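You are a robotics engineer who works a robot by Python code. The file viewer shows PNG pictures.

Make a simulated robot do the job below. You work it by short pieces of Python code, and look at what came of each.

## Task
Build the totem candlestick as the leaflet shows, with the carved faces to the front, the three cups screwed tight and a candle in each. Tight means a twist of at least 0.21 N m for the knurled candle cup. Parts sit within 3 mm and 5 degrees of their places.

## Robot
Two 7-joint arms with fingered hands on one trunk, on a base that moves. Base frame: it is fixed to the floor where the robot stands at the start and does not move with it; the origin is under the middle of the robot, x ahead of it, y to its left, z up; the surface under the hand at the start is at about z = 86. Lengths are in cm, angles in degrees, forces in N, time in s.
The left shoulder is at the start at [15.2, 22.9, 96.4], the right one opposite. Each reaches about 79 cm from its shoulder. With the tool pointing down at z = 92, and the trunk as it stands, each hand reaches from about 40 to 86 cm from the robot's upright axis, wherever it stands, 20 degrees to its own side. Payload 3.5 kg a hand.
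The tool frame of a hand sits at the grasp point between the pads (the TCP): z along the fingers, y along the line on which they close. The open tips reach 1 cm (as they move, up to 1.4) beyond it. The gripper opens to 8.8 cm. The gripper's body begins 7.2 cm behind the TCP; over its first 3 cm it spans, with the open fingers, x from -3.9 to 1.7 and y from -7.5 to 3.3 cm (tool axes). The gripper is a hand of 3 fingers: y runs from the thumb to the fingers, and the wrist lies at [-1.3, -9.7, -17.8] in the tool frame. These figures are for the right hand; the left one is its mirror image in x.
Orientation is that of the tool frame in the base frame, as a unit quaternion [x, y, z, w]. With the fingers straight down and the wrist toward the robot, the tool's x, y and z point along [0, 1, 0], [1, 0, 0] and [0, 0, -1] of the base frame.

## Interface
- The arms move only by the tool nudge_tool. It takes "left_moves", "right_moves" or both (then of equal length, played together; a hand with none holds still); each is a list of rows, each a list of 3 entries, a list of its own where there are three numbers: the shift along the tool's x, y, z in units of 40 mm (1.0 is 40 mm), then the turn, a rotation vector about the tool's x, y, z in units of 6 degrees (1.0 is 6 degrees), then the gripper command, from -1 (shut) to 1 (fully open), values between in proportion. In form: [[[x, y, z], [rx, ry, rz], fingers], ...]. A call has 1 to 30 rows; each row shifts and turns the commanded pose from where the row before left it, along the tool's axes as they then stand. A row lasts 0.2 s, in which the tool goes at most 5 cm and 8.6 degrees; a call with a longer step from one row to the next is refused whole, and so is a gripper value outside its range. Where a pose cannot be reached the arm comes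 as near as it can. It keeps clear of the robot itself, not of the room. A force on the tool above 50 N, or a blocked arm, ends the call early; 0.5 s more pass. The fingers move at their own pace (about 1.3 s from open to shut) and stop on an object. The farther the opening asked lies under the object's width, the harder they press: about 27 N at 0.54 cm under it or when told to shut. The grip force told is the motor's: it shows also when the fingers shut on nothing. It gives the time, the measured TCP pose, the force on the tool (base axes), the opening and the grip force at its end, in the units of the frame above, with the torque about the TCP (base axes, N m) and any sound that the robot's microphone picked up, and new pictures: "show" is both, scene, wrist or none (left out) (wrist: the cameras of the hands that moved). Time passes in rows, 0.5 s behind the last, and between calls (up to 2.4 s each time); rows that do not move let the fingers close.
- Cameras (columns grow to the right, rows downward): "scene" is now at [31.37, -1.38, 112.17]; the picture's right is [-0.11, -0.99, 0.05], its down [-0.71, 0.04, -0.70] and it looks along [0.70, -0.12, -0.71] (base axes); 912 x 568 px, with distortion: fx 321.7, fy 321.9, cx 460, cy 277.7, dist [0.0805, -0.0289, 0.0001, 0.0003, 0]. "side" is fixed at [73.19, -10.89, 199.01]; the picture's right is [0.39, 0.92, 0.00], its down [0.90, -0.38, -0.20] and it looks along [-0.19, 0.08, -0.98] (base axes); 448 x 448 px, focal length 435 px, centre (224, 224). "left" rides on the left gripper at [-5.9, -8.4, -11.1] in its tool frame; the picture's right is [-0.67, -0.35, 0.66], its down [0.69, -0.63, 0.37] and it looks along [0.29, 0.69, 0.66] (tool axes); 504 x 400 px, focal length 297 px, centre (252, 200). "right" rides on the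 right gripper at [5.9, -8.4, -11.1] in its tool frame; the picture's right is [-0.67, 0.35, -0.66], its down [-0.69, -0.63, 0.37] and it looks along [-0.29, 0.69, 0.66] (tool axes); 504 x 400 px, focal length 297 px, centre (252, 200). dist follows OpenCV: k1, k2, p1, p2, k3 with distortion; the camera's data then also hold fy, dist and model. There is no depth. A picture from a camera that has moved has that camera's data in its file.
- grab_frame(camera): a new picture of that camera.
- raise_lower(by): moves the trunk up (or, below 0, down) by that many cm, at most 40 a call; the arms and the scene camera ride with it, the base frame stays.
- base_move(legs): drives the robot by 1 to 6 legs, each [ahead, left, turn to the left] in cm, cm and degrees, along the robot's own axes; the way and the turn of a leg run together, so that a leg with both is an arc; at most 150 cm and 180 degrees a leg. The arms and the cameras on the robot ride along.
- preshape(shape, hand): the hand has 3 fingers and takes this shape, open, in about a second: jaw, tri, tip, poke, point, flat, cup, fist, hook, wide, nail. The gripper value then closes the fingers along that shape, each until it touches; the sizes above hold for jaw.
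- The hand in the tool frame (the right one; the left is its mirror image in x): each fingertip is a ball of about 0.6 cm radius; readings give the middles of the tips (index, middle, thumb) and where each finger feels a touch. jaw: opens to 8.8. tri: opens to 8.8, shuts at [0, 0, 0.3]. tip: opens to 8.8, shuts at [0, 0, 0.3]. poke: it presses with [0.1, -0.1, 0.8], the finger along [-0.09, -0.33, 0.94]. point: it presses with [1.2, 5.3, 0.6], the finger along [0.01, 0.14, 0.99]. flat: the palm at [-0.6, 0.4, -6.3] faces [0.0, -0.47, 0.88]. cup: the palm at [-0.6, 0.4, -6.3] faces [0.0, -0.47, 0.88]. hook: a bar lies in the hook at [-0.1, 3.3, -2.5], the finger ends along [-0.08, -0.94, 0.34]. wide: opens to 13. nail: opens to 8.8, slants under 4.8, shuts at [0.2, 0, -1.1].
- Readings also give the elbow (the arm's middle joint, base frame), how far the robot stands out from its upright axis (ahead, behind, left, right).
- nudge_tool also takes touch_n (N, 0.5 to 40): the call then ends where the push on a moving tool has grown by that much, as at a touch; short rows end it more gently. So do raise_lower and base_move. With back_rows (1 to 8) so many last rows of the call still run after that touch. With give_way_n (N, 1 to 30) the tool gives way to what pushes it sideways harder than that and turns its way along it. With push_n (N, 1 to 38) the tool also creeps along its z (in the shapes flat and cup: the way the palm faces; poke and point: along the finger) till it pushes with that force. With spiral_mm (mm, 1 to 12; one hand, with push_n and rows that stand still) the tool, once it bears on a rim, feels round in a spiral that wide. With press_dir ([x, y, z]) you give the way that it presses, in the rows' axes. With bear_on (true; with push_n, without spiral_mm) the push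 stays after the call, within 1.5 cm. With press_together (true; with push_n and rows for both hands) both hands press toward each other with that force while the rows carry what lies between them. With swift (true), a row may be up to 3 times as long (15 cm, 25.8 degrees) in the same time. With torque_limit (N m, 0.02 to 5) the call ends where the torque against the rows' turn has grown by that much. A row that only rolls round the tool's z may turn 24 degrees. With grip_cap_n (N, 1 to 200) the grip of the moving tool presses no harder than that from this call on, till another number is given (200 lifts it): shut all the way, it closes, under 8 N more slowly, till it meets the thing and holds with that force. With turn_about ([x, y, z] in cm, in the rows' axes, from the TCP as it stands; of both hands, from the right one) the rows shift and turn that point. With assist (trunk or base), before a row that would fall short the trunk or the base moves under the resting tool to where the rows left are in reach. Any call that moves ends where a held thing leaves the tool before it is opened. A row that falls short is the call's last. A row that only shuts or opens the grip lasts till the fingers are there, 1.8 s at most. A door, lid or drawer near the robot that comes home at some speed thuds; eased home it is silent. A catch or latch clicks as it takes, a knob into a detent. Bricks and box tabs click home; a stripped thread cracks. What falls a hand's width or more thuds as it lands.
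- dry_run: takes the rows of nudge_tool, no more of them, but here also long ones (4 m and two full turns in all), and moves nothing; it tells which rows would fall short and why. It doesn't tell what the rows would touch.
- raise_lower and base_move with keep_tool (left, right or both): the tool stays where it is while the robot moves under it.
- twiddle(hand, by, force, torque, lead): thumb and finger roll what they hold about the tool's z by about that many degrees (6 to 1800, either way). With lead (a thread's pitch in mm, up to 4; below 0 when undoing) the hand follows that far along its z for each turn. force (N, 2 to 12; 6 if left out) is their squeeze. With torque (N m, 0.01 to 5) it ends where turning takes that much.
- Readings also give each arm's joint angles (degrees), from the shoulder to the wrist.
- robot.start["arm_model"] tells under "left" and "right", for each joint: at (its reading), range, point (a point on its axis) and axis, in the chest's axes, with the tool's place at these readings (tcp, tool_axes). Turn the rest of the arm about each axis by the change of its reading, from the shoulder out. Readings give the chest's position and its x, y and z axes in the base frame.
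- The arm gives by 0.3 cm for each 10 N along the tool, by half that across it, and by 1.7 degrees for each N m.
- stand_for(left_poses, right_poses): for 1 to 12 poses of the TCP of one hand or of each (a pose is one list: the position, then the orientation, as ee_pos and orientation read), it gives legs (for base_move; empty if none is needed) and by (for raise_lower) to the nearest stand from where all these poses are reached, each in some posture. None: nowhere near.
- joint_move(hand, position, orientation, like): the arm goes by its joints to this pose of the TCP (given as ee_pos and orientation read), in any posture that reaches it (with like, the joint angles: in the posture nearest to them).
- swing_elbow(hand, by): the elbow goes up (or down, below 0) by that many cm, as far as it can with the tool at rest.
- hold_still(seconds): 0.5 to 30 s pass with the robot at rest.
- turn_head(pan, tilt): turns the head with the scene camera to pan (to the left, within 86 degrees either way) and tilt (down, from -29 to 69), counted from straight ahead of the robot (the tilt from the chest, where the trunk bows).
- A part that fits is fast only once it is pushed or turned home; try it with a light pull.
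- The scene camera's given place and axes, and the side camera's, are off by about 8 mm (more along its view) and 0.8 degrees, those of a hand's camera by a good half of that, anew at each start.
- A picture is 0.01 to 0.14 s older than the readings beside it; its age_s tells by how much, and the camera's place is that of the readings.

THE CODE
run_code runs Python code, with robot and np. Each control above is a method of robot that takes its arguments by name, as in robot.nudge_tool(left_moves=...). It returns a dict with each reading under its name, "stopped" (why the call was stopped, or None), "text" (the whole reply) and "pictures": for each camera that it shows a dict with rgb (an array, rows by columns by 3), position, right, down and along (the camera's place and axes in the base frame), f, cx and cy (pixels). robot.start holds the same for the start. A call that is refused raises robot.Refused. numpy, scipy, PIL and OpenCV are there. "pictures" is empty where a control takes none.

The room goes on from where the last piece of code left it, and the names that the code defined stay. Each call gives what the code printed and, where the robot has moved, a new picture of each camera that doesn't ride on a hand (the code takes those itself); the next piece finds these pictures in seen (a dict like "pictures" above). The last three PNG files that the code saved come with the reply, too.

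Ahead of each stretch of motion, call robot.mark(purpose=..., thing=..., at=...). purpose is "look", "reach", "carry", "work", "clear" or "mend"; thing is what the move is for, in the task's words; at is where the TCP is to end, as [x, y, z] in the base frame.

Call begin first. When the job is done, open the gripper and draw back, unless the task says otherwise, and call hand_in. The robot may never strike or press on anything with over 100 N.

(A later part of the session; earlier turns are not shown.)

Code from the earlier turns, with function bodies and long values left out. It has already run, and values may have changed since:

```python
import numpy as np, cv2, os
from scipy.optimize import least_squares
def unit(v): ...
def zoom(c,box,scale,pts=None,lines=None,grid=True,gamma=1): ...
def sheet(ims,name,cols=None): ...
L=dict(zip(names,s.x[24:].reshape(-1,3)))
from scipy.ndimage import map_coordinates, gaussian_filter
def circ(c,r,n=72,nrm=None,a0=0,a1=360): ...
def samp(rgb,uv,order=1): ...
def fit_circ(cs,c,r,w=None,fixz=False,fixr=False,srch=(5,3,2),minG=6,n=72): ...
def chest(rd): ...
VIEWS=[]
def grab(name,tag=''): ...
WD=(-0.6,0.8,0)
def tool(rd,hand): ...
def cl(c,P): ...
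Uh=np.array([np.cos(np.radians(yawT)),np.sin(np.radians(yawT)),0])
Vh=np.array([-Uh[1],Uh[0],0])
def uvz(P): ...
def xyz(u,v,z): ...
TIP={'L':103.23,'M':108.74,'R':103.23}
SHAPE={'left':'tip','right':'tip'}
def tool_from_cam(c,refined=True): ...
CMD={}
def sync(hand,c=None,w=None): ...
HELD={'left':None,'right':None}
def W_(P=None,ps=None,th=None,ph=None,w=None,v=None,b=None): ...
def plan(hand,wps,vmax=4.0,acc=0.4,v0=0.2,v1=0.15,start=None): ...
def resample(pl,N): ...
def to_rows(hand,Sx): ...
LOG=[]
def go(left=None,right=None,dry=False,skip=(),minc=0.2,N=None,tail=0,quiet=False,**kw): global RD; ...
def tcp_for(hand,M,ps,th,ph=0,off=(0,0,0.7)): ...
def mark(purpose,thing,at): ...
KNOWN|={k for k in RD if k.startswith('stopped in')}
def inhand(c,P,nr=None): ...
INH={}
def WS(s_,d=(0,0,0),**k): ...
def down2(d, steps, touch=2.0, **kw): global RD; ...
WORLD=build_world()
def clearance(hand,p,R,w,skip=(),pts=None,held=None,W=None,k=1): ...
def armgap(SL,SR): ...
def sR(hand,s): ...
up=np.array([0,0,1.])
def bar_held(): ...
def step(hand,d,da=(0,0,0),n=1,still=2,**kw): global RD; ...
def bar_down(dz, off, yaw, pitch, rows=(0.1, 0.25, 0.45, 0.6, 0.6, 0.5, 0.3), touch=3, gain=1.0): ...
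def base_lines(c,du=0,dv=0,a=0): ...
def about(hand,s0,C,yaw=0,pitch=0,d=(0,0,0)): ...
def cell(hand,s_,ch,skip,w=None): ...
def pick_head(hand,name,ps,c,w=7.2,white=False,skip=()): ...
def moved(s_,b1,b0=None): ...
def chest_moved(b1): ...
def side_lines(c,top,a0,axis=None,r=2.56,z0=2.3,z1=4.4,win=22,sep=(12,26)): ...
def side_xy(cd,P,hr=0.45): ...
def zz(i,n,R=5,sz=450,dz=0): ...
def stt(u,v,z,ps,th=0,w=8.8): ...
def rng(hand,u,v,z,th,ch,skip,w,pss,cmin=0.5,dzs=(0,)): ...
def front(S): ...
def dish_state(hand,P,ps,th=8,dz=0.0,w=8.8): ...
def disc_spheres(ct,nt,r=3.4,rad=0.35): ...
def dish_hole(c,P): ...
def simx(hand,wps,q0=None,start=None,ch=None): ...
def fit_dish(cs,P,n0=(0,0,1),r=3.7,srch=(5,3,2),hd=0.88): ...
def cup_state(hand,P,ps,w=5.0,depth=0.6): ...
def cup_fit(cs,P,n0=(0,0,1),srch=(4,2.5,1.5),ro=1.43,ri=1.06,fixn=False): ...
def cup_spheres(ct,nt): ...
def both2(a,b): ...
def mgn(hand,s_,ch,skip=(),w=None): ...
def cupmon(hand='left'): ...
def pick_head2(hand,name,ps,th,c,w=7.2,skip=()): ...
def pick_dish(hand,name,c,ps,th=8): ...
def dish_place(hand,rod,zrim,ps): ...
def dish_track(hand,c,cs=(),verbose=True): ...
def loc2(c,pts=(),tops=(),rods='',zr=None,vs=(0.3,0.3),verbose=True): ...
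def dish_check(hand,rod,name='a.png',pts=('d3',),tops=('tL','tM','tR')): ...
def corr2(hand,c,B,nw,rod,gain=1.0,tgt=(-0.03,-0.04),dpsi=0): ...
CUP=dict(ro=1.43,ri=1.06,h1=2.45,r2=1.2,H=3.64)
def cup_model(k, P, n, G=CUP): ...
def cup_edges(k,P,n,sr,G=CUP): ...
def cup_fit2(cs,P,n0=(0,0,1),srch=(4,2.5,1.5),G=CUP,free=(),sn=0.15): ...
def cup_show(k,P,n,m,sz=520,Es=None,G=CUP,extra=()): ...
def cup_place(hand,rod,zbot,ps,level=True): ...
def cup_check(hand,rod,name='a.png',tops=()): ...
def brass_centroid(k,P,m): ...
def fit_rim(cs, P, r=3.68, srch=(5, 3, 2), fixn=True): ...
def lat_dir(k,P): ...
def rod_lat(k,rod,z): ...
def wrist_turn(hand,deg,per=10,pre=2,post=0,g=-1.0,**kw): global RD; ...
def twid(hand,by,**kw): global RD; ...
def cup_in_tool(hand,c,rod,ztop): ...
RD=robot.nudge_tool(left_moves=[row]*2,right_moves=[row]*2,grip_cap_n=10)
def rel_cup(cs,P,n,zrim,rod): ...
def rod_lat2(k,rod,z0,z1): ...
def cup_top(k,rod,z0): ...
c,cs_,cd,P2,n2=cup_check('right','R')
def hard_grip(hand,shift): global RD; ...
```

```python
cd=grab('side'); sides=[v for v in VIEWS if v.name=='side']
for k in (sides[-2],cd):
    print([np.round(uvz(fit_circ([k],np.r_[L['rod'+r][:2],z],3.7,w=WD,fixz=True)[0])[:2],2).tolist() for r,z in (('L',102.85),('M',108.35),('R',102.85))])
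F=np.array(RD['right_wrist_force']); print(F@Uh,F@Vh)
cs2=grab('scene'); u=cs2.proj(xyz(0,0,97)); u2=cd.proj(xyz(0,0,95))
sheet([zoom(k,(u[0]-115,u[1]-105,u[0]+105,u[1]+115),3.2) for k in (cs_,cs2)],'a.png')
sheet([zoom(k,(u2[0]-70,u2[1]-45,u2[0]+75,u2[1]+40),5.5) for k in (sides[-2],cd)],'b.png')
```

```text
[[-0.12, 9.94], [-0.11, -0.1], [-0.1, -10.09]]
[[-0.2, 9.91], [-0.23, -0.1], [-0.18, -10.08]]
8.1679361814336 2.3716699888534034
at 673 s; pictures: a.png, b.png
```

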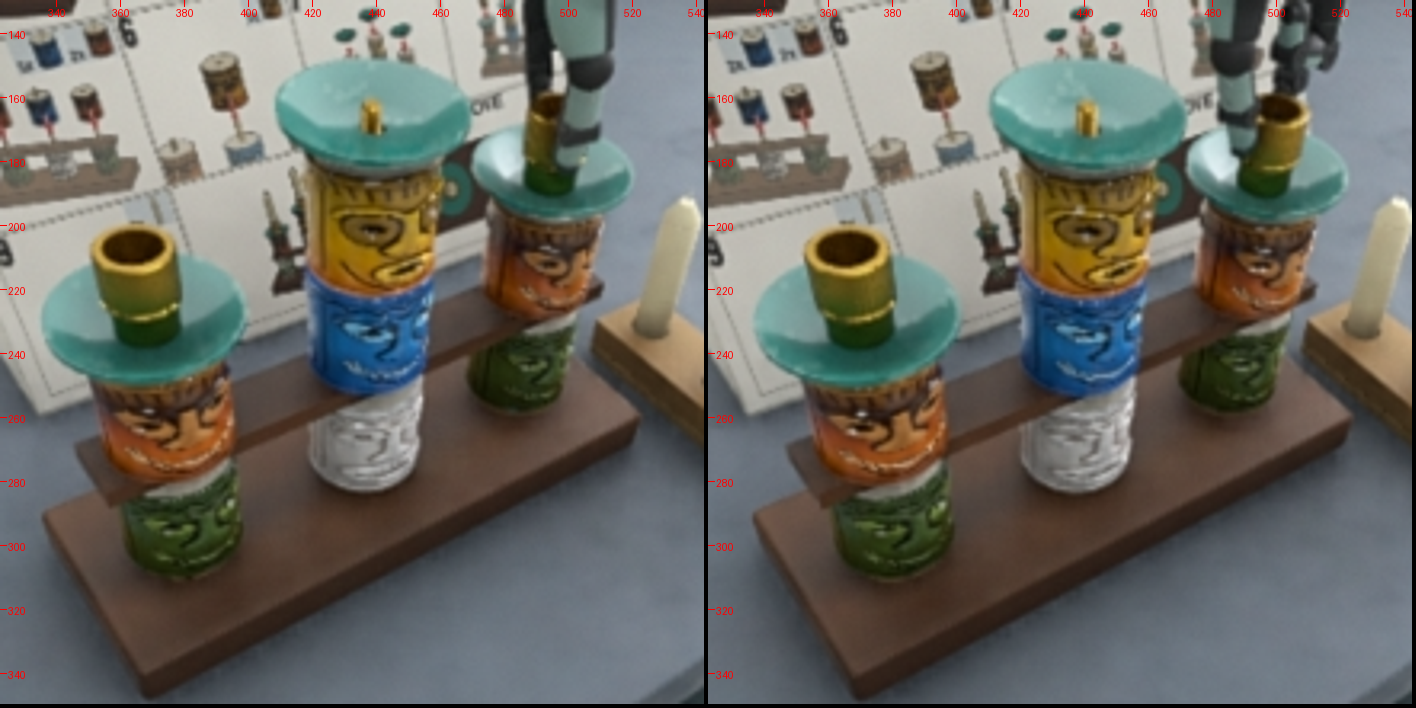

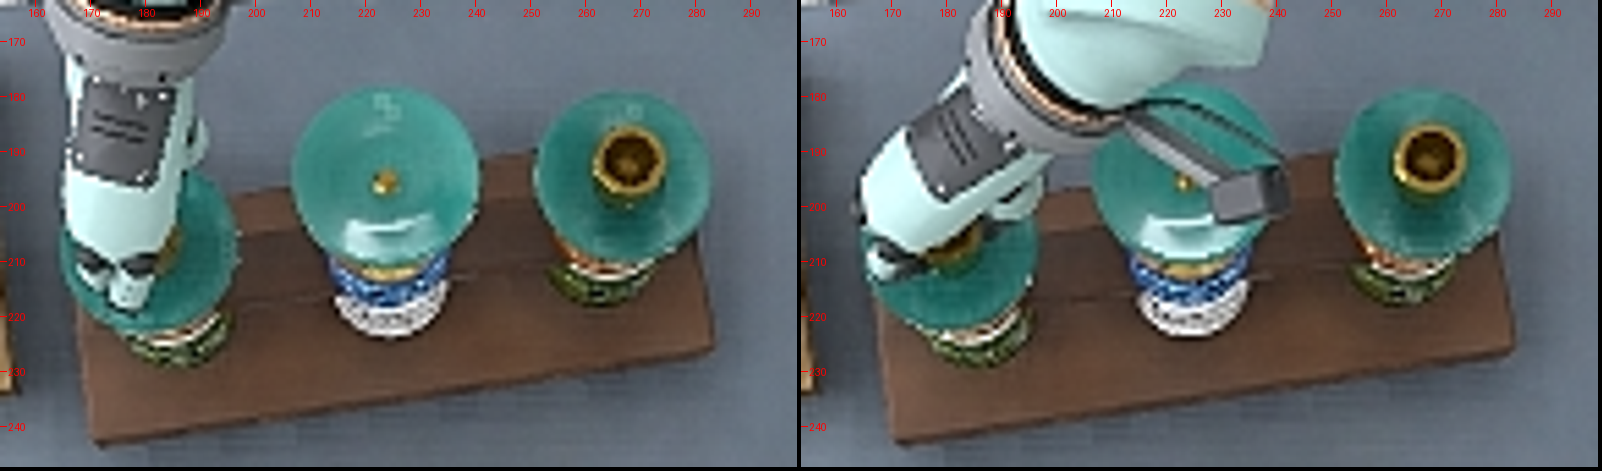

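```python
print({k:(np.round(uvz(np.r_[WORLD[k][1][:2],0])[:2],2),WORLD[k][2:]) for k in ('k1','k2','k3','wick1','wick2','wick3')},WORLD['rack'])
WK=(0.45,0.45,0.1)
def cyl_edges(k,B,n,zs,r,sr,w=WK):
    # two silhouettes of a cylinder through B along n, at heights zs along it
    n=unit(n); out=[]; v=k.p-B; vr=v-n*(v@n); D=np.linalg.norm(vr); e1=vr/D; e2=np.cross(n,e1); a=np.arccos(r/D)
    for sg in (1,-1):
        X=B+np.outer(zs,n)+r*(np.cos(a)*e1+sg*np.sin(a)*e2); uv=k.proj(X); nn=k.proj(X+0.01*sg*e2)-uv; t=np.gradient(uv,axis=0); t/=np.linalg.norm(t,axis=1,keepdims=True); nn-=t*np.sum(nn*t,1,keepdims=True); nn/=np.linalg.norm(nn,axis=1,keepdims=True)
        if sr is None: out.append(uv); continue
        s=np.arange(-sr-1,sr+1.01,0.125); I=gaussian_filter(samp(k.rgb,uv[:,None,:]+s[None,:,None]*nn[:,None,:]),(0,4,0),mode='nearest'); G=np.gradient(I,0.125,axis=1)
        g=np.linalg.norm(G,axis=2) if w is None else -(G@np.array(w)); g[:,:8]=0; g[:,-8:]=0; j=g.argmax(1); H_,W__=k.rgb.shape[:2]; e=uv+s[j][:,None]*nn
        out.append((e,nn,(g.max(1)>4)&(j>8)&(j<len(s)-9)&(e[:,0]>2)&(e[:,0]<W__-3)&(e[:,1]>2)&(e[:,1]<H_-3)))
    return out
def fit_cyl(cs,B,n,zs,r,srch=(6,3,2),fixr=False,sn=0.1,sp=1.0,w=None):
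    B=np.array(B,float); n=unit(n); B0=B.copy(); n0=n[:2]/n[2]; r0=r
    for sr in srch:
        Es=[cyl_edges(k,B,n,zs,r,min(sr,0.7*r*k.K[0,0]/np.linalg.norm(B-k.p)),w) for k in cs]
        def f(x):
            o=[]
            for k,E in zip(cs,Es):
                for uv,(e,nn,ok) in zip(cyl_edges(k,np.r_[x[:2],B[2]],[x[2],x[3],1],zs,x[4],None),E): o.append(np.sum((uv-e)*nn,1)[ok])
            return np.r_[np.concatenate(o),(x[:2]-B0[:2])/sp*0.3,(x[2:4]-n0)/sn*0.3,(x[4]-r0)*(300 if fixr else 1)]
        x0=np.r_[B[:2],n[:2]/n[2],r]; s=least_squares(lambda d_:f(x0+d_),x0*0,loss='cauchy',f_scale=0.3,bounds=(-0.6,0.6)); x=s.x+x0; B=np.r_[x[:2],B[2]]; n=unit([x[2],x[3],1]); r=x[4]
    return B,n,r,round(float(np.median(np.abs(s.fun))),2),int((np.abs(s.fun)<0.5).sum()),Es
kb=[v for v in VIEWS if v.tag=='bl hover'][-1]; k6=[v for v in VIEWS if v.tag=='dM on'][-1]; loc2(k6); kw_=[v for v in VIEWS if v.name=='right' and v.tag=='' and hasattr(v,'dv')]
KK={}
for n in ('k1','k2','k3'):
    B=np.r_[WORLD[n][1][:2],92.]; o=fit_cyl([kb,k6],B,up,np.linspace(-2.8,3.2,24),1.0); KK[n]=o; print(n,uvz(o[0]),np.degrees([o[1]@Uh,o[1]@Vh]),o[2:5])
lines=lambda k:sum([cyl_edges(k,o[0],o[1],np.array([-3.4,3.8]),o[2],None)+[cl(k,circ(o[0]+o[1]*z,r_,nrm=o[1])) for z,r_ in((-3.4,1.12),(3.9,o[2]),(5.3,0.15))] for o in KK.values()],[])
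u=k6.proj(np.r_[WORLD['k2'][1][:2],92.])
sheet([zoom(kb,(30,50,270,330),3,lines=lines(kb)),zoom(k6,(u[0]-50,u[1]-55,u[0]+50,u[1]+60),7.3,lines=lines(k6))],'a.png')
```

```text
{'k1': (array([ -0.03, -20.49]), (1.05, 86.12, 97.3)), 'k2': (array([ -6.03, -20.49]), (1.05, 86.12, 97.3)), 'k3': (array([-12.03, -20.49]), (1.05, 86.12, 97.3)), 'wick1': (array([ -0.03, -20.49]), (0.2, 86.12, 98.2)), 'wick2': (array([ -6.03, -20.49]), (0.2, 86.12, 98.2)), 'wick3': (array([-12.03, -20.49]), (0.2, 86.12, 98.2))} ('box', array([ 40.18, -19.95,  87.8 ]), array([8.4, 2.4, 1.2]), array([[ 0.97,  0.24,  0.  ],
       [-0.24,  0.97,  0.  ],
       [ 0.  ,  0.  ,  1.  ]]))
scene dM on dv [-0.05  0.06  0.01  0.    0.05 -0.05] n 30 rms 0.17
k1 [ -0.08 -20.63  92.  ] [ 0.19 -0.02] (np.float64(1.0598400096374128), 0.12, 86)
k2 [ -6.07 -20.61  92.  ] [-0.35 -0.52] (np.float64(1.0567375005380706), 0.11, 94)
k3 [-12.07 -20.61  92.  ] [-0.21 -0.33] (np.float64(1.0549050161237312), 0.12, 96)
at 673 s; pictures: a.png
```

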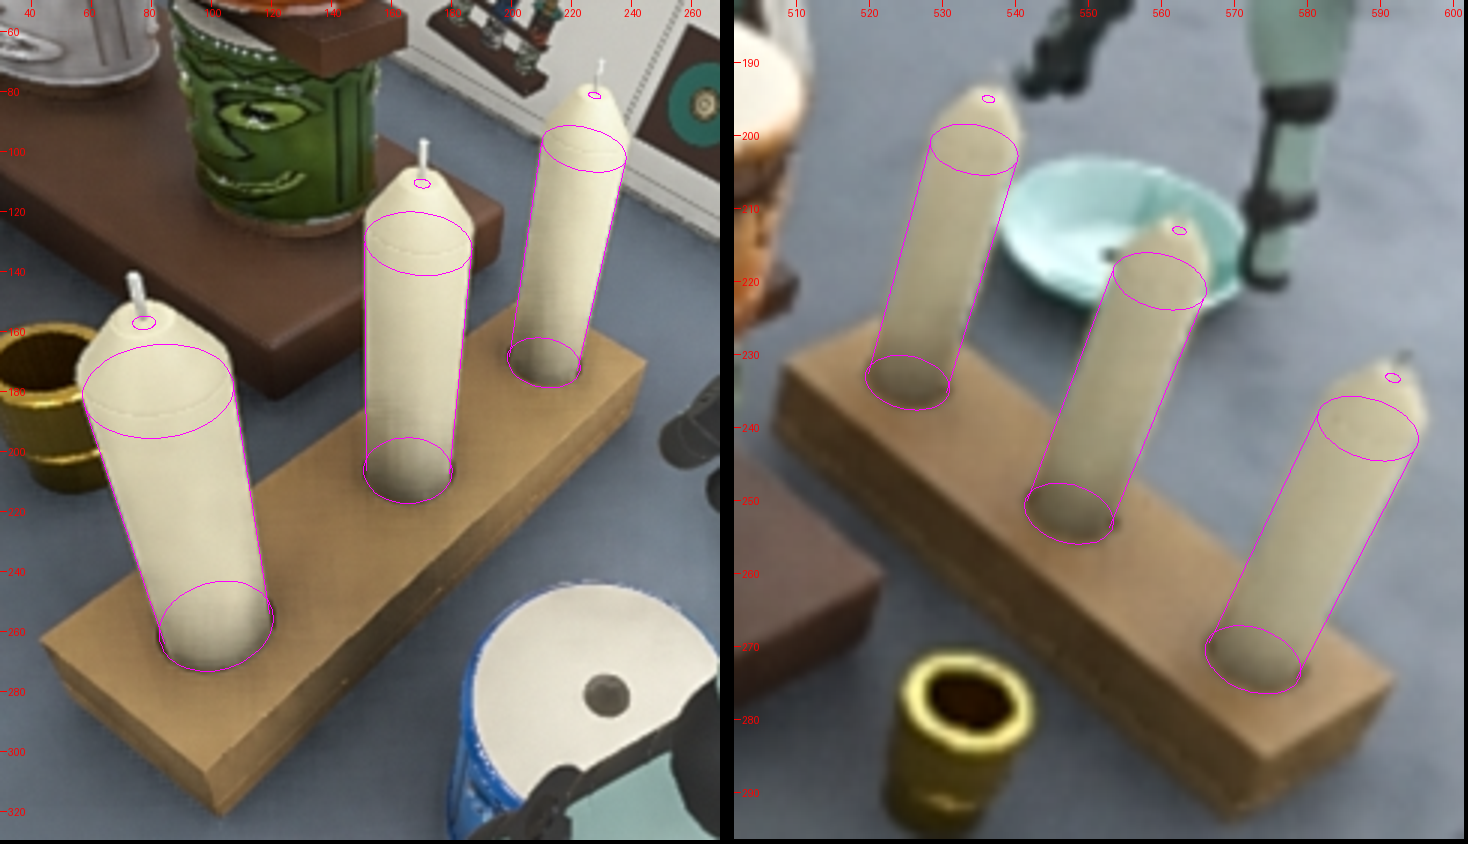

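```python
for n,uv_ in (('k1',(-0.07,-20.6)),('k2',(-6.06,-20.6)),('k3',(-12.06,-20.6))):
    L[n]=xyz(*uv_,92.); WORLD[n]=('cyl',L[n][:2].copy(),1.05,86.12,96.8); WORLD['wick'+n[1]]=('cyl',L[n][:2].copy(),0.3,86.12,98.2)
WORLD['cR']=('cyl',L['rodR'][:2].copy(),1.45,102,105.62)
def cand_state(xy,z,ps,th,w=4.0): return np.r_[tcp_for('right',np.r_[xy[:2],z],ps,th,0,(-0.15,0,0.3)),ps,th,0,w]
sh0=SHAPE['right']; SHAPE['right']='jaw'; ch=chest(RD); Wsave=dict(WORLD)
for th in (20,30):
  for ps in (-45,-30,-15):
    o=[]
    for n,gone in (('k3',()),('k2',('k3','wick3')),('k1',('k3','wick3','k2','wick2'))):
        s_=cand_state(L[n],92.3,ps,th); o.append(n+' '+mgn('right',s_,ch,('table',n,'wick'+n[1])+gone,4.0))
    s_=cand_state(L['k1'],92.3,ps,th); own=clearance('right',s_[:3],sR('right',s_),2.2,(),None,None,W={'own':('cyl',L['k1'][:2],1.05,94.2,96.8),'w':('cyl',L['k1'][:2],0.3,94,98.2)},k=2)
    print(th,ps,' | '.join(o),own)
    print('      ',' | '.join(r+' '+mgn('right',cand_state(L['rod'+r],z,ps,th),ch,('table',),4.0) for r,z in (('L',112),('L',109.3),('M',117.5),('M',114.8),('R',109.3))))
SHAPE['right']=sh0
```

```text
20 -45 k3  24/j4 q6 -88  2.4k2   | k2  34/j4 q6 -86  2.4k1   | k1  46/j4 q6 -82  2.0dR   [(0.7, 'own', 3), (1.3, 'w', 2)]
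       L  27/j7 q6 -98  4.6dM   | L  25/j7 q6 -94  3.0cL   | M  43/j7 q6-106  8.1dM   | M  40/j4 q6-103  5.4dM   | R  40/j4 q6 -96  3.0cR  
20 -30 k3  30/j4 q6 -83  1.7k2   | k2  40/j4 q6 -81  1.7k1   | k1  52/j4 q6 -78  2.4rack [(0.7, 'own', 3), (1.3, 'w', 2)]
       L  37/j4 q6 -98  5.0dM   | L  34/j4 q6 -96  3.0cL   | M  46/j4 q6-103  8.1dM   | M  42/j4 q6-100  5.4dM   | R  44/j4 q6 -93  3.0cR  
20 -15 k3  37/j4 q6 -85  1.2k2   | k2  47/j4 q6 -84  1.2k1   | k1  60/j4 q6 -83  2.4rack [(0.7, 'own', 3), (1.3, 'w', 2)]
       L  38/j4 q6 -95  5.5dM   | L  36/j4 q6 -92  3.0cL   | M  45/j5 q6-102  8.1dM   | M  46/j4 q6 -98  5.4dM   | R  50/j4 q6 -96  3.0cR  
30 -45 k3  25/j4 q6 -80  2.3rack | k2  34/j4 q6 -79  2.3rack | k1  46/j4 q6 -75  2.3rack [(0.7, 'own', 12), (1.3, 'w', 11)]
       L  22/j7 q6 -89  4.5dM   | L  20/j7 q6 -88  2.8dM   | M  38/j4 q6 -97  8.0dM   | M  35/j4 q6 -94  5.3dM   | R  37/j4 q6 -89  2.9cR  
30 -30 k3  32/j4 q6 -78  1.9k2   | k2  42/j4 q6 -77  1.9k1   | k1  54/j4 q6 -74  2.3rack [(0.7, 'own', 12), (1.3, 'w', 11)]
       L  32/j4 q6 -89  4.9dM   | L  29/j4 q6 -88  2.9cL   | M  42/j4 q6 -95  8.0dM   | M  38/j4 q6 -92  5.3dM   | R  42/j4 q6 -89  2.9cR  
30 -15 k3  41/j4 q6 -88  1.3k2   | k2  51/j4 q6 -87  1.3k1   | k1  62/j5 q6 -86  2.3rack [(0.7, 'own', 12), (1.3, 'w', 11)]
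       L  36/j4 q6 -87  5.5cL   | L  33/j4 q6 -84  2.9cL   | M  47/j5 q6 -98  8.0dM   | M  44/j4 q6 -94  5.3dM   | R  51/j4 q6 -95  2.9cR
at 673 s; pictures: none, as the robot has not moved
```

```python
kl=grab('left','cup'); p,R=tool_from_cam(kl); o=cup_fit2([kl],p+R@INH['left'][0],R@INH['left'][1]); INH['left']=inhand(kl,o[0],o[1]); print(INH['left'],o[2:4])
sk3=cand_state(L['k3'],92.3,-30,28,w=5.2)
s1=CMD['right'].copy(); s1[:3]+=0.2*Uh; s1[6]=5.2
wr=[WS(s1,(0,0,3.5),v=2,b=2),W_(xyz(-9,-19,108),ps=-42,th=20,ph=0,b=4),WS(sk3,(0,0,9),v=3)]
sq=cup_place('left','M',108.95,-15)
wl=[W_(xyz(7,14,113.5),v=1.0,b=2),WS(sq,(0,0,2.4),b=2,v=3),WS(sq,v=1.2)]
HELD['right']=None
pr_,pl_=plan('right',wr,start=s1),plan('left',wl); N=int(np.ceil(max(pr_[1][-1],pl_[1][-1]))); g=armgap(resample(pl_,N),resample(pr_,N)); print(N,'gap',g)
assert g>5
mark('clear','candle cup',CMD['right'][:3]+[0,0,4])
s0=CMD['right'].copy(); sa=s0.copy(); sa[:3]+=0.2*Uh
RD=robot.nudge_tool(right_moves=to_rows('right',np.array([s0,sa,s1,s1]))); LOG.append(RD['text']); CMD['right']=s1.copy(); print(RD['stopped'],RD['right_gripper_width'],RD['right_wrist_force'],[(k,RD[k]) for k in RD if k not in KNOWN])
mark('carry','candle cup',sq[:3])
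go(left=wl,right=wr,skip=('table','rodM'),minc=0.15,tail=1)
c,cs_,cd,P2,n2=cup_check('left','M')
print(rel_cup([c,cs_],P2,n2,108.35,'M'))
print(rod_lat2(c,'M',107.2,107.6).T); print(rod_lat2(cs_,'M',107.5,108.1).T)
```

```text
(array([-0.15, -0.18, -0.73]), array([-0.02,  0.01, -1.  ])) (0.19, 86)
11 gap 7.7
None 5.11 [-0.3, -0.9, -0.3] [('left_mean force', [-0.37, -0.11, -1.01]), ('left_touch', [[-0.01, 1.21, 0.31], None, [0.03, -1.56, 0.34]]), ('right_mean force', [-0.03, 0.32, 0.14]), ("right joints allow a turn about the tool's z of", [40.0, -160.0])]
left rows 12 clear [(0.2, 'dM', 58, 11), (5.8, 'cL', 58, 6), (9.5, 'dL', 58, 1)] ik 0.02 q [ 130.   19.  -77.   63.  114. -107.  112.]
right rows 12 clear [(0.7, 'dR', 0, 0), (1.2, 'cR', 0, 1), (3.7, 'wick3', 0, 11), (4.3, 'wick2', 10, 10)] ik 0.02 q [ 71. 108. -57. 112. 116. -46.  57.]
left t 677.9 uvz [  0.22   0.24 111.58] ang [-15.41   1.39  -0.78] w 2.12 gf 10.5 dev [ 0.05  0.15 -0.26 -0.41  0.06 -0.42] F [0.2, -0.2, -0.8] T [-0.02, 0.04, 0.01] q [129.9, 21.2, -77.8, 66.3, 113.7, -106.9, 112.9]
right t 677.9 uvz [-12.42 -20.42 101.69] ang [-30.54  27.99  -0.27] w 5.11 gf 0.1 dev [-0.3   0.27  0.05 -0.54 -0.01 -0.27] F [0.2, 0.4, 0.2] T [-0.01, -0.02, 0.02] q [72.7, 109.5, -58.3, 114.5, 115.2, -45.9, 58.8]
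   left_touch : [[-0.07, 1.3, 0.3], None, [0.01, -1.59, 0.17]]
   left joints allow a turn about the tool's z of : [110.0, -20.0]
   right joints allow a turn about the tool's z of : [80.0, -10.0]
left cup M dv [-0.06  0.16  0.12 -0.08  0.12 -0.04] n 27 rms 0.28
scene  dv [-0.03  0.04  0.04  0.03  0.07 -0.05] n 23 rms 0.38
 wrist: bottom off [-0.1   0.31] gap 0.17 tilt [-0.37 -0.66] (0.15, 69) in hand (array([-0.09, -0.16, -0.71]), array([-0.04,  0.01, -1.  ]))
 two:   bottom off [-0.13  0.29] gap 0.2 tilt [-0.41 -0.59] (0.21, 124)
  left dir [-0.33  0.94] cup-dish 0.271 cup 0.327 dish 0.060 rod 
  scene dir [0.55 0.83] cup-dish 0.302 cup 0.220 dish -0.087 rod (np.float64(-0.09), np.float64(0.82))
[0.07 0.31]
[[0.24 0.21 0.19 0.14 0.02]
 [1.32 1.37 1.42 1.36 1.14]]
[[-0.07 -0.03  0.    0.07  0.19]
 [ 0.79  0.7   0.72  0.97  1.38]]
at 678 s; pictures: scene, side, a.png
```

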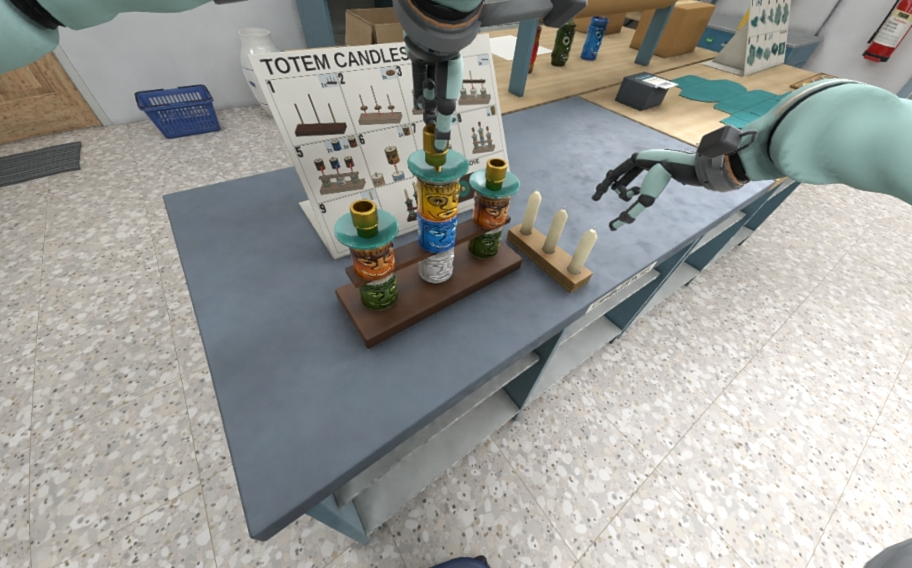

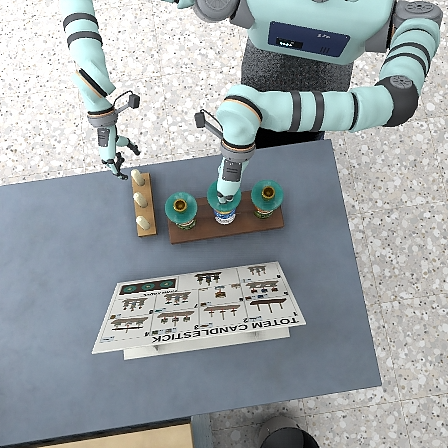

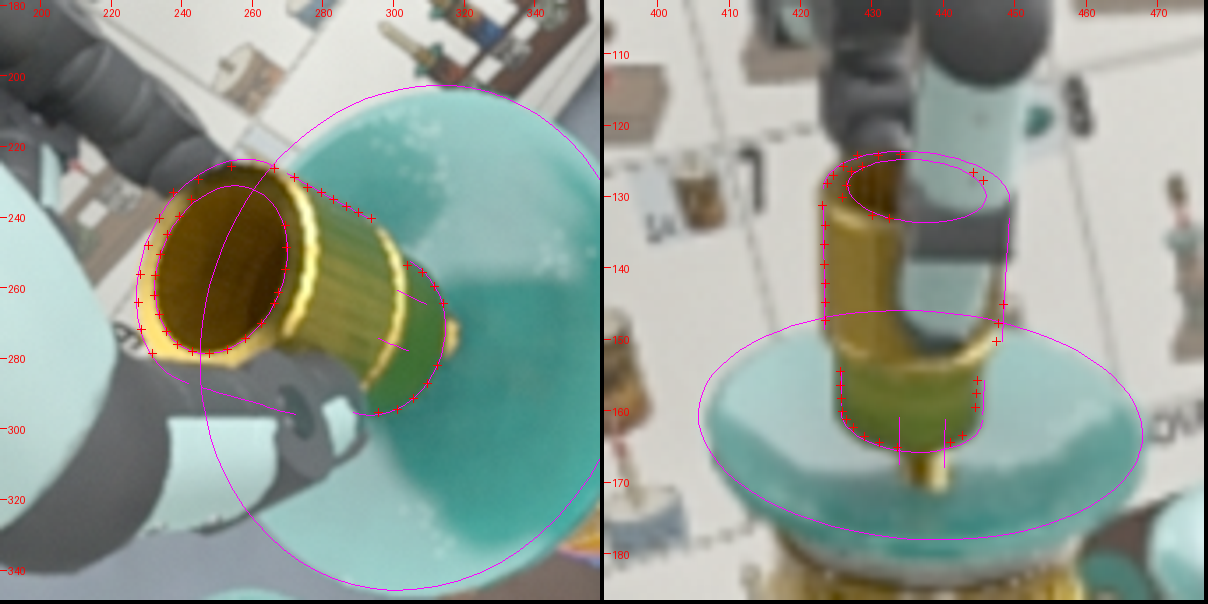

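```python
B=P2-CUP['H']*n2
d=corr2('left',c,B,n2,'M',0.8,tgt=(-0.11,0.02)); d[2]=0.03
step('left',d[:3],d[3:6],n=2,still=1)
c,cs_,cd,P2,n2=cup_check('left','M')
print(rel_cup([c,cs_],P2,n2,108.35,'M'))
print(rod_lat2(cs_,'M',107.4,107.7).T)
```

```text
corr uv 0.03399223331372322 -0.2508617931318558 [-0.    0.01  0.54  0.19]
t 678.6 None F uvz [-0.7  -0.49 -0.7 ] uvz [  0.06  -0.08 111.4 ] [-15.41   1.68  -0.61] w 2.02
left cup M dv [ 0.07  0.05  0.07 -0.01  0.01 -0.11] n 26 rms 0.25
scene  dv [-0.06  0.07  0.05  0.02  0.06 -0.04] n 22 rms 0.18
 wrist: bottom off [-0.14 -0.06] gap 0.08 tilt [-0.6   0.34] (0.19, 76) in hand (array([-0.1 , -0.19, -0.67]), array([-0.03, -0.  , -1.  ]))
 two:   bottom off [-0.17 -0.07] gap 0.12 tilt [-0.74  0.39] (0.21, 116)
  left dir [-0.32  0.95] cup-dish -0.062 cup -0.010 dish 0.052 rod 
  scene dir [0.56 0.83] cup-dish -0.042 cup -0.134 dish -0.093 rod (np.float64(-0.08), np.float64(0.88))
[ 0.01 -0.06]
[[-0.09 -0.09 -0.07 -0.06 -0.05]
 [ 0.84  0.83  0.78  0.74  0.72]]
at 679 s; pictures: scene, side, a.png
```

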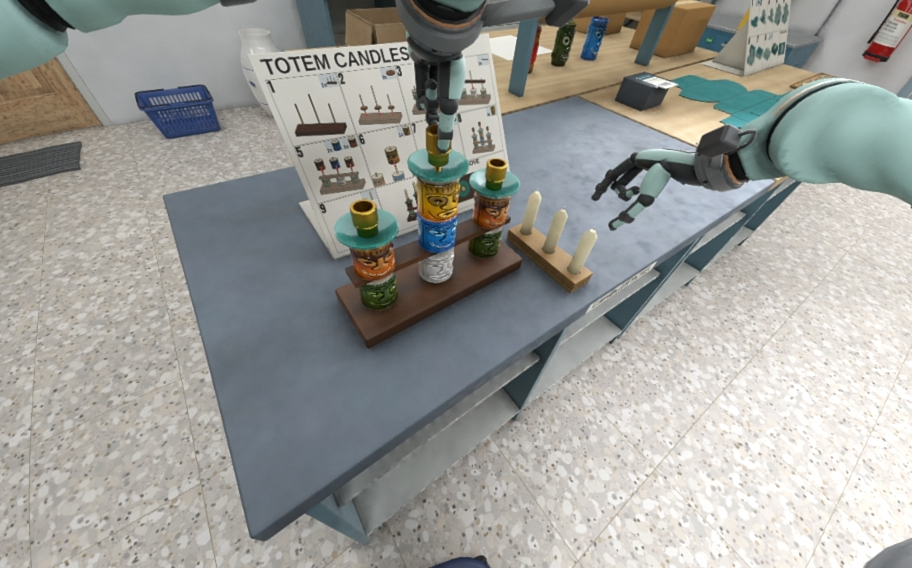

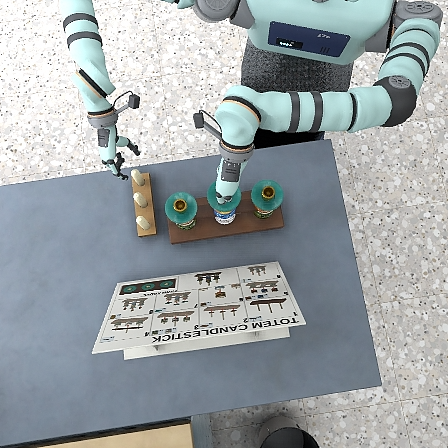

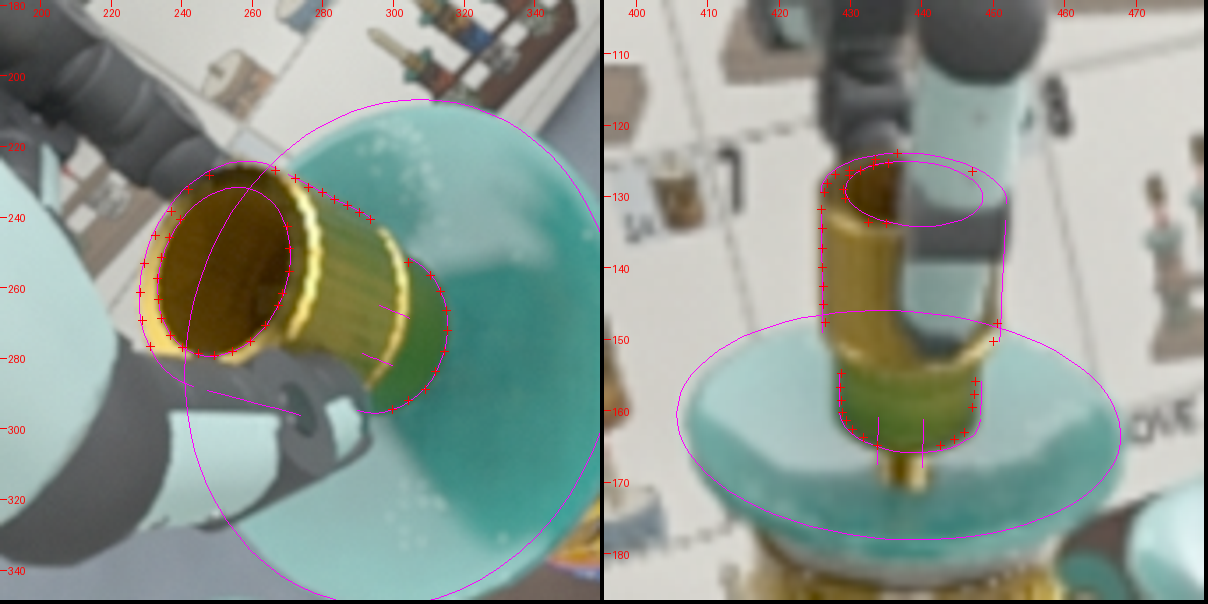

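```python
d=0.04*Vh+0.01*Uh
down2({'left':(d[0],d[1],-0.9)},[0.1]*9,touch=2.5)
c,cs_,cd,P2,n2=cup_check('left','M')
gap=(P2-CUP['H']*n2)[2]-TIP['M']
if gap<-0.2 and np.degrees(np.arccos(n2[2]))<2.5:
    mark('work','candle cup',CMD['left'][:3])
    p,R=tool_from_cam(c); INH['left']=(INH['left'][0],R.T@np.array([0,0,1.]))
    wrist_turn('left',36,per=9,push_n=3,torque_limit=0.12)
    c,cs_,cd,P2,n2=cup_check('left','M')
```

```text
t 680.6 stop: stopped in row 7 (left hand): the force on the tool changed by as much as was asked; the commanded pose now lies on the row's line, as far along as the tool got
left z 111.01 dev [-0.07  0.18  0.   -0.41 -0.19 -0.44] F [0.3, 1.9, -1.1] T [-0.01, 0.0, 0.01] w 2.0 gf 9.7
   left_touch : [[0.05, 1.34, 0.43], None, [-0.01, -1.53, 0.36]]
left cup M dv [-0.11  0.16 -0.04  0.01  0.06  0.  ] n 26 rms 0.31
scene  dv [-0.04  0.03  0.07  0.04  0.08 -0.03] n 23 rms 0.87
 wrist: bottom off [-0.12 -0.01] gap -0.46 tilt [0.29 0.06] (0.2, 80) in hand (array([-0.11, -0.11, -0.63]), array([-0.03,  0.01, -1.  ]))
 two:   bottom off [-0.15 -0.02] gap -0.4 tilt [0.17 0.02] (0.23, 133)
t 682.2 stop: None uvz [ -0.02  -0.16 110.76] [-51.59   1.71  -0.34] F [1.5, 3.4, 1.7] T [-0.03, -0.01, -0.01] w 2.03
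[('left_touch', [[0.0, 1.33, 0.31], None, [0.1, -1.67, 0.21]]), ("left joints allow a turn about the tool's z of", [70.0, -50.0])]
left cup M dv [ 0.08 -0.03  0.02 -0.03  0.01 -0.05] n 23 rms 0.35
scene  dv [-0.06  0.06  0.02  0.02  0.04 -0.04] n 22 rms 0.16
 wrist: bottom off [-0.1   0.09] gap -0.39 tilt [ 0.04 -0.28] (0.17, 79) in hand (array([-0.09, -0.19, -0.78]), array([-0.03,  0.01, -1.  ]))
 two:   bottom off [-0.06  0.08] gap -0.46 tilt [ 0.24 -0.41] (0.21, 125)
at 682 s; pictures: scene, side, a.png
```

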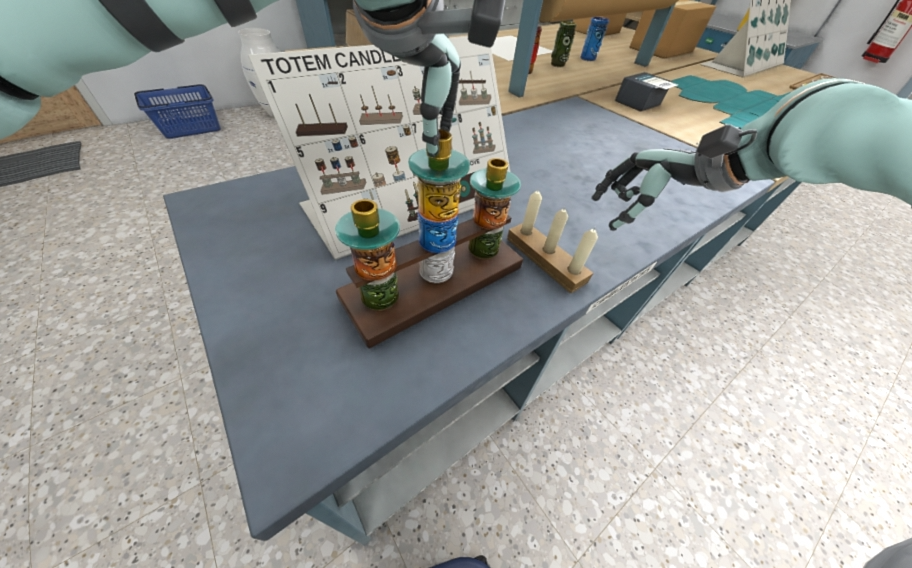

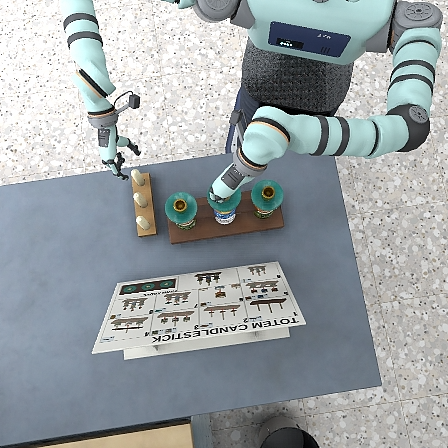

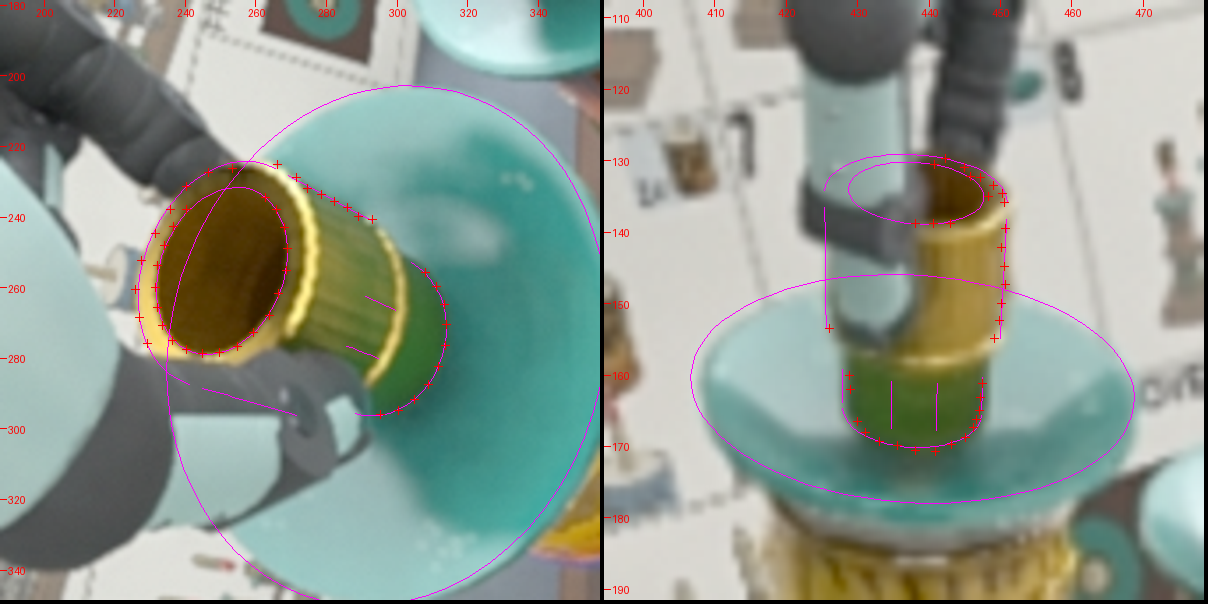

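```python
print('top before',cup_top(cs_,'M',111.55),cup_top(c,'M',111.55))
twid('left',1440,force=7,torque=0.1,lead=1.25)
c,cs_,cd,P2,n2=cup_check('left','M')
print('top after',cup_top(cs_,'M',111.2),cup_top(c,'M',111.2))
```

```text
top before 111.53 111.55
t 682.2 -> 741.5 stop: None uvz [  0.24  -0.34 110.31] [-51.45   1.71  -0.33] F [0.6, -0.3, 0.1] T [-0.03, 0.07, 0.0] w 1.98 [[-1.05, 1.82, 0.39], [0.63, -0.26, -4.29], [0.99, -2.11, 0.29]]
[('fingers rolled', 1079.0), ('strokes', 30)]
left cup M dv [ 0.   -0.01  0.03  0.03  0.07 -0.1 ] n 22 rms 0.33
scene  dv [-0.07  0.06  0.03  0.02  0.03 -0.05] n 22 rms 0.16
 wrist: bottom off [-0.08  0.06] gap -0.89 tilt [-0.04 -0.01] (0.19, 83) in hand (array([ 0.  , -0.19, -0.73]), array([-0.03,  0.  , -1.  ]))
 two:   bottom off [-0.08  0.07] gap -0.88 tilt [-0.16 -0.08] (0.23, 130)
top after 111.09 111.07
at 742 s; pictures: scene, side, a.png
```

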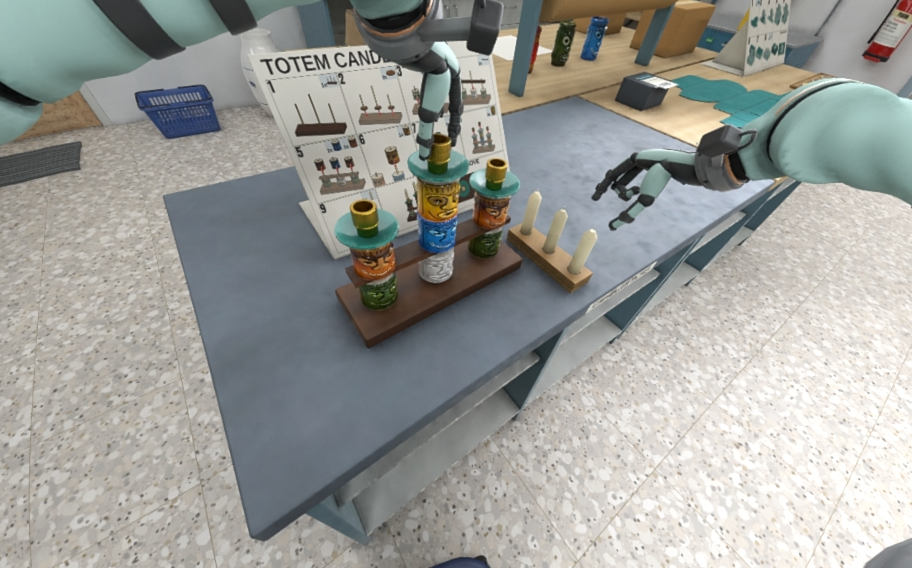

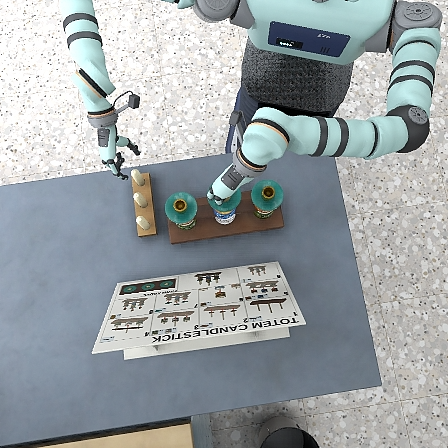

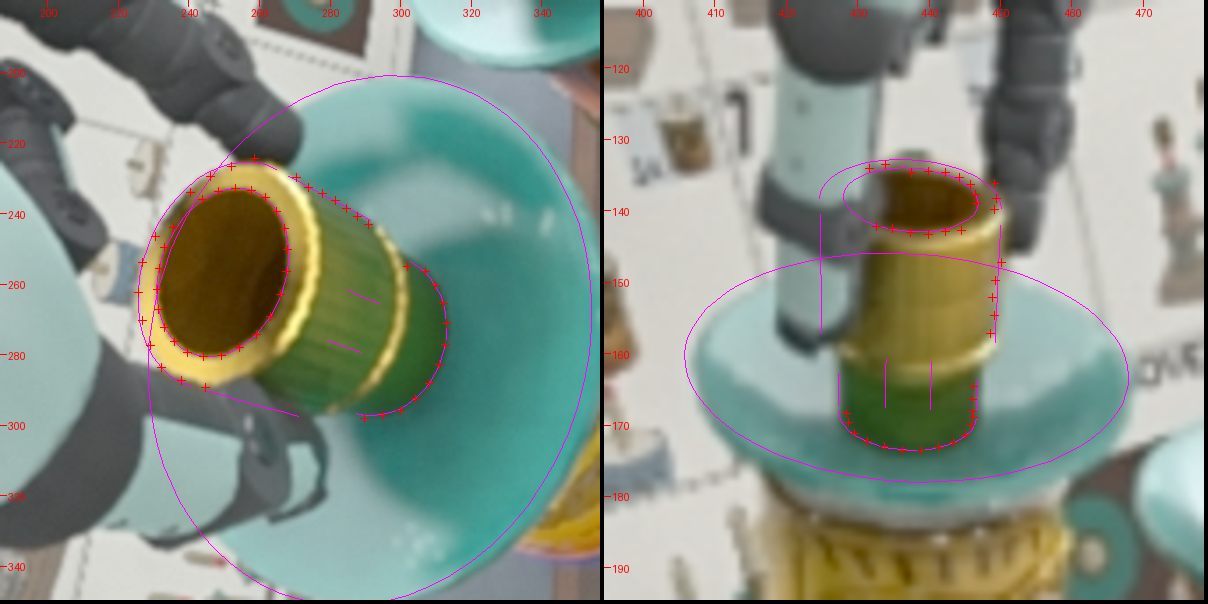

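```python
twid('left',540,force=7,torque=0.1,lead=1.25)
c,cs_,cd,P2,n2=cup_check('left','M')
print('top after',cup_top(cs_,'M',111.1),cup_top(c,'M',111.1))
```

```text
t 741.5 -> 747.0 stop: the twist at the wrist rose to the torque asked for uvz [  0.25  -0.34 110.33] [-51.34   1.74  -0.44] F [-0.3, 0.5, -0.3] T [-0.05, 0.02, 0.0] w 2.8 [[-0.62, 1.91, 0.38], [0.72, -0.34, -4.32], [0.71, -2.12, 0.32]]
[('left_mean force', [0.24, -0.32, 0.02]), ('right_mean force', [-0.02, -0.01, 0.18]), ('fingers rolled', 28.0), ('strokes', 1)]
left cup M dv [-0.03  0.    0.05  0.02  0.06 -0.1 ] n 22 rms 0.34
scene  dv [-0.08  0.06  0.03  0.01  0.03 -0.05] n 22 rms 0.16
 wrist: bottom off [-0.08  0.07] gap -0.88 tilt [-0.08 -0.15] (0.19, 84) in hand (array([ 0.02, -0.16, -0.7 ]), array([-0.03,  0.01, -1.  ]))
 two:   bottom off [-0.07  0.07] gap -0.9 tilt [-0.1  -0.31] (0.2, 133)
top after 111.03 111.08
at 747 s; pictures: scene, side, a.png
```

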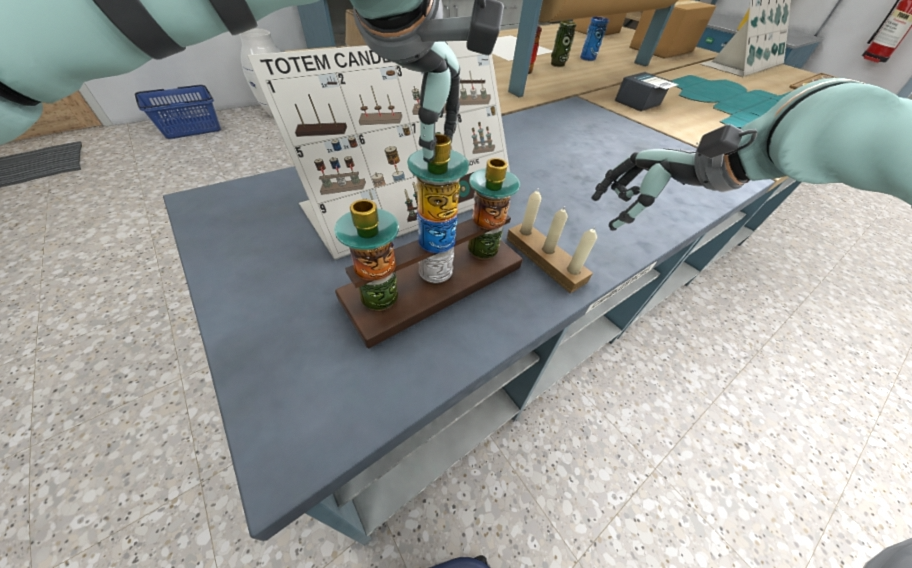

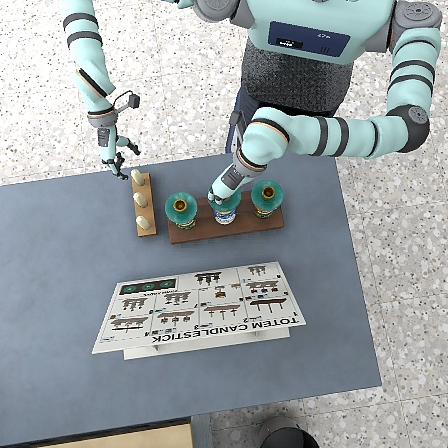

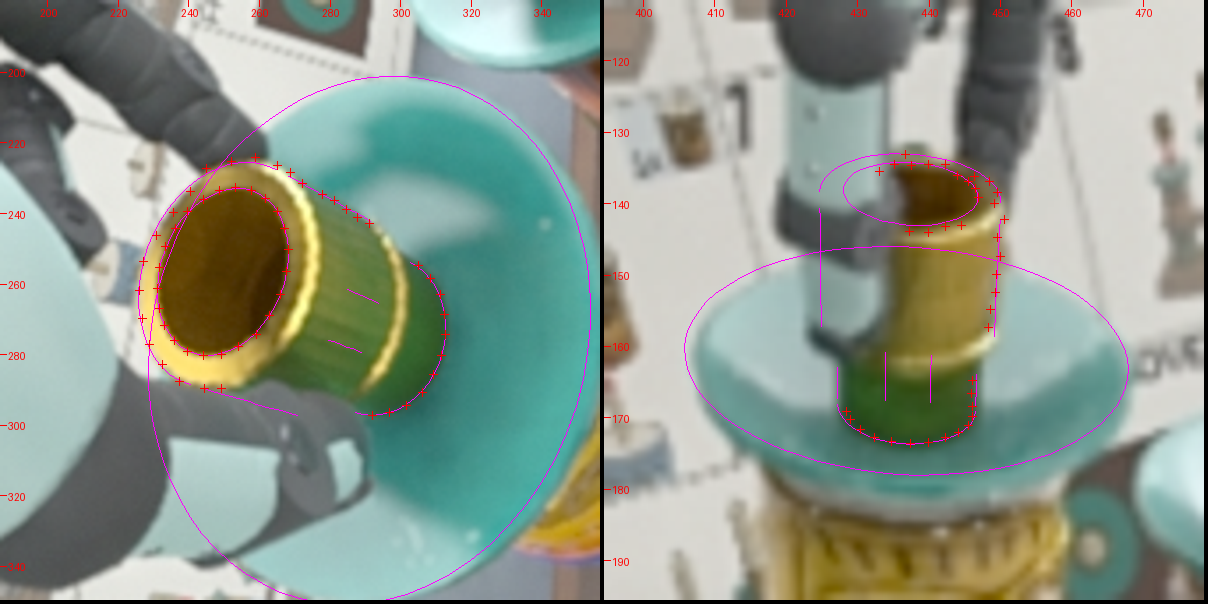

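```python
hard_grip('left',(0.0,-0.06)); print(RD['left_fingertips'])
T0=RD['left_wrist_torque'][2]
p,R=tool(RD,'left'); INH['left']=(np.array([0.02,-0.1,-0.7]),R.T@np.array([0,0,1.]))
wrist_turn('left',24,per=3,pre=0,torque_limit=float(np.clip(0.27-T0,0.15,0.3)))
print(RD['left_fingertips'],RD['left_gripper_force'],RD['left_joint angles'])
```

```text
t 748.4 None w 1.95 gf 27.0 touch [[0.04, 1.4, 0.32], None, [0.06, -1.43, 0.17]] F [-0.61, 3.25, 0.03] T [-0.02, 0.01, 0.05]
[[-0.1, 1.53, 0.27], [0.75, -0.28, -4.62], [0.18, -1.78, 0.15]]
t 750.8 stop: None uvz [  0.18  -0.04 110.45] [-75.02   1.72  -0.56] F [1.8, 3.8, -0.5] T [0.05, -0.01, 0.17] w 1.93
[('left_touch', [[0.01, 1.32, 0.27], None, [-0.21, -1.43, 0.36]]), ("left joints allow a turn about the tool's z of", [50.0, -80.0])]
[[0.05, 1.59, 0.28], [0.81, -0.19, -4.87], [-0.23, -1.8, 0.26]] 27.3 [111.8, 25.4, -54.8, 67.7, 112.0, -89.6, 40.6]
at 751 s; pictures: scene, side
```

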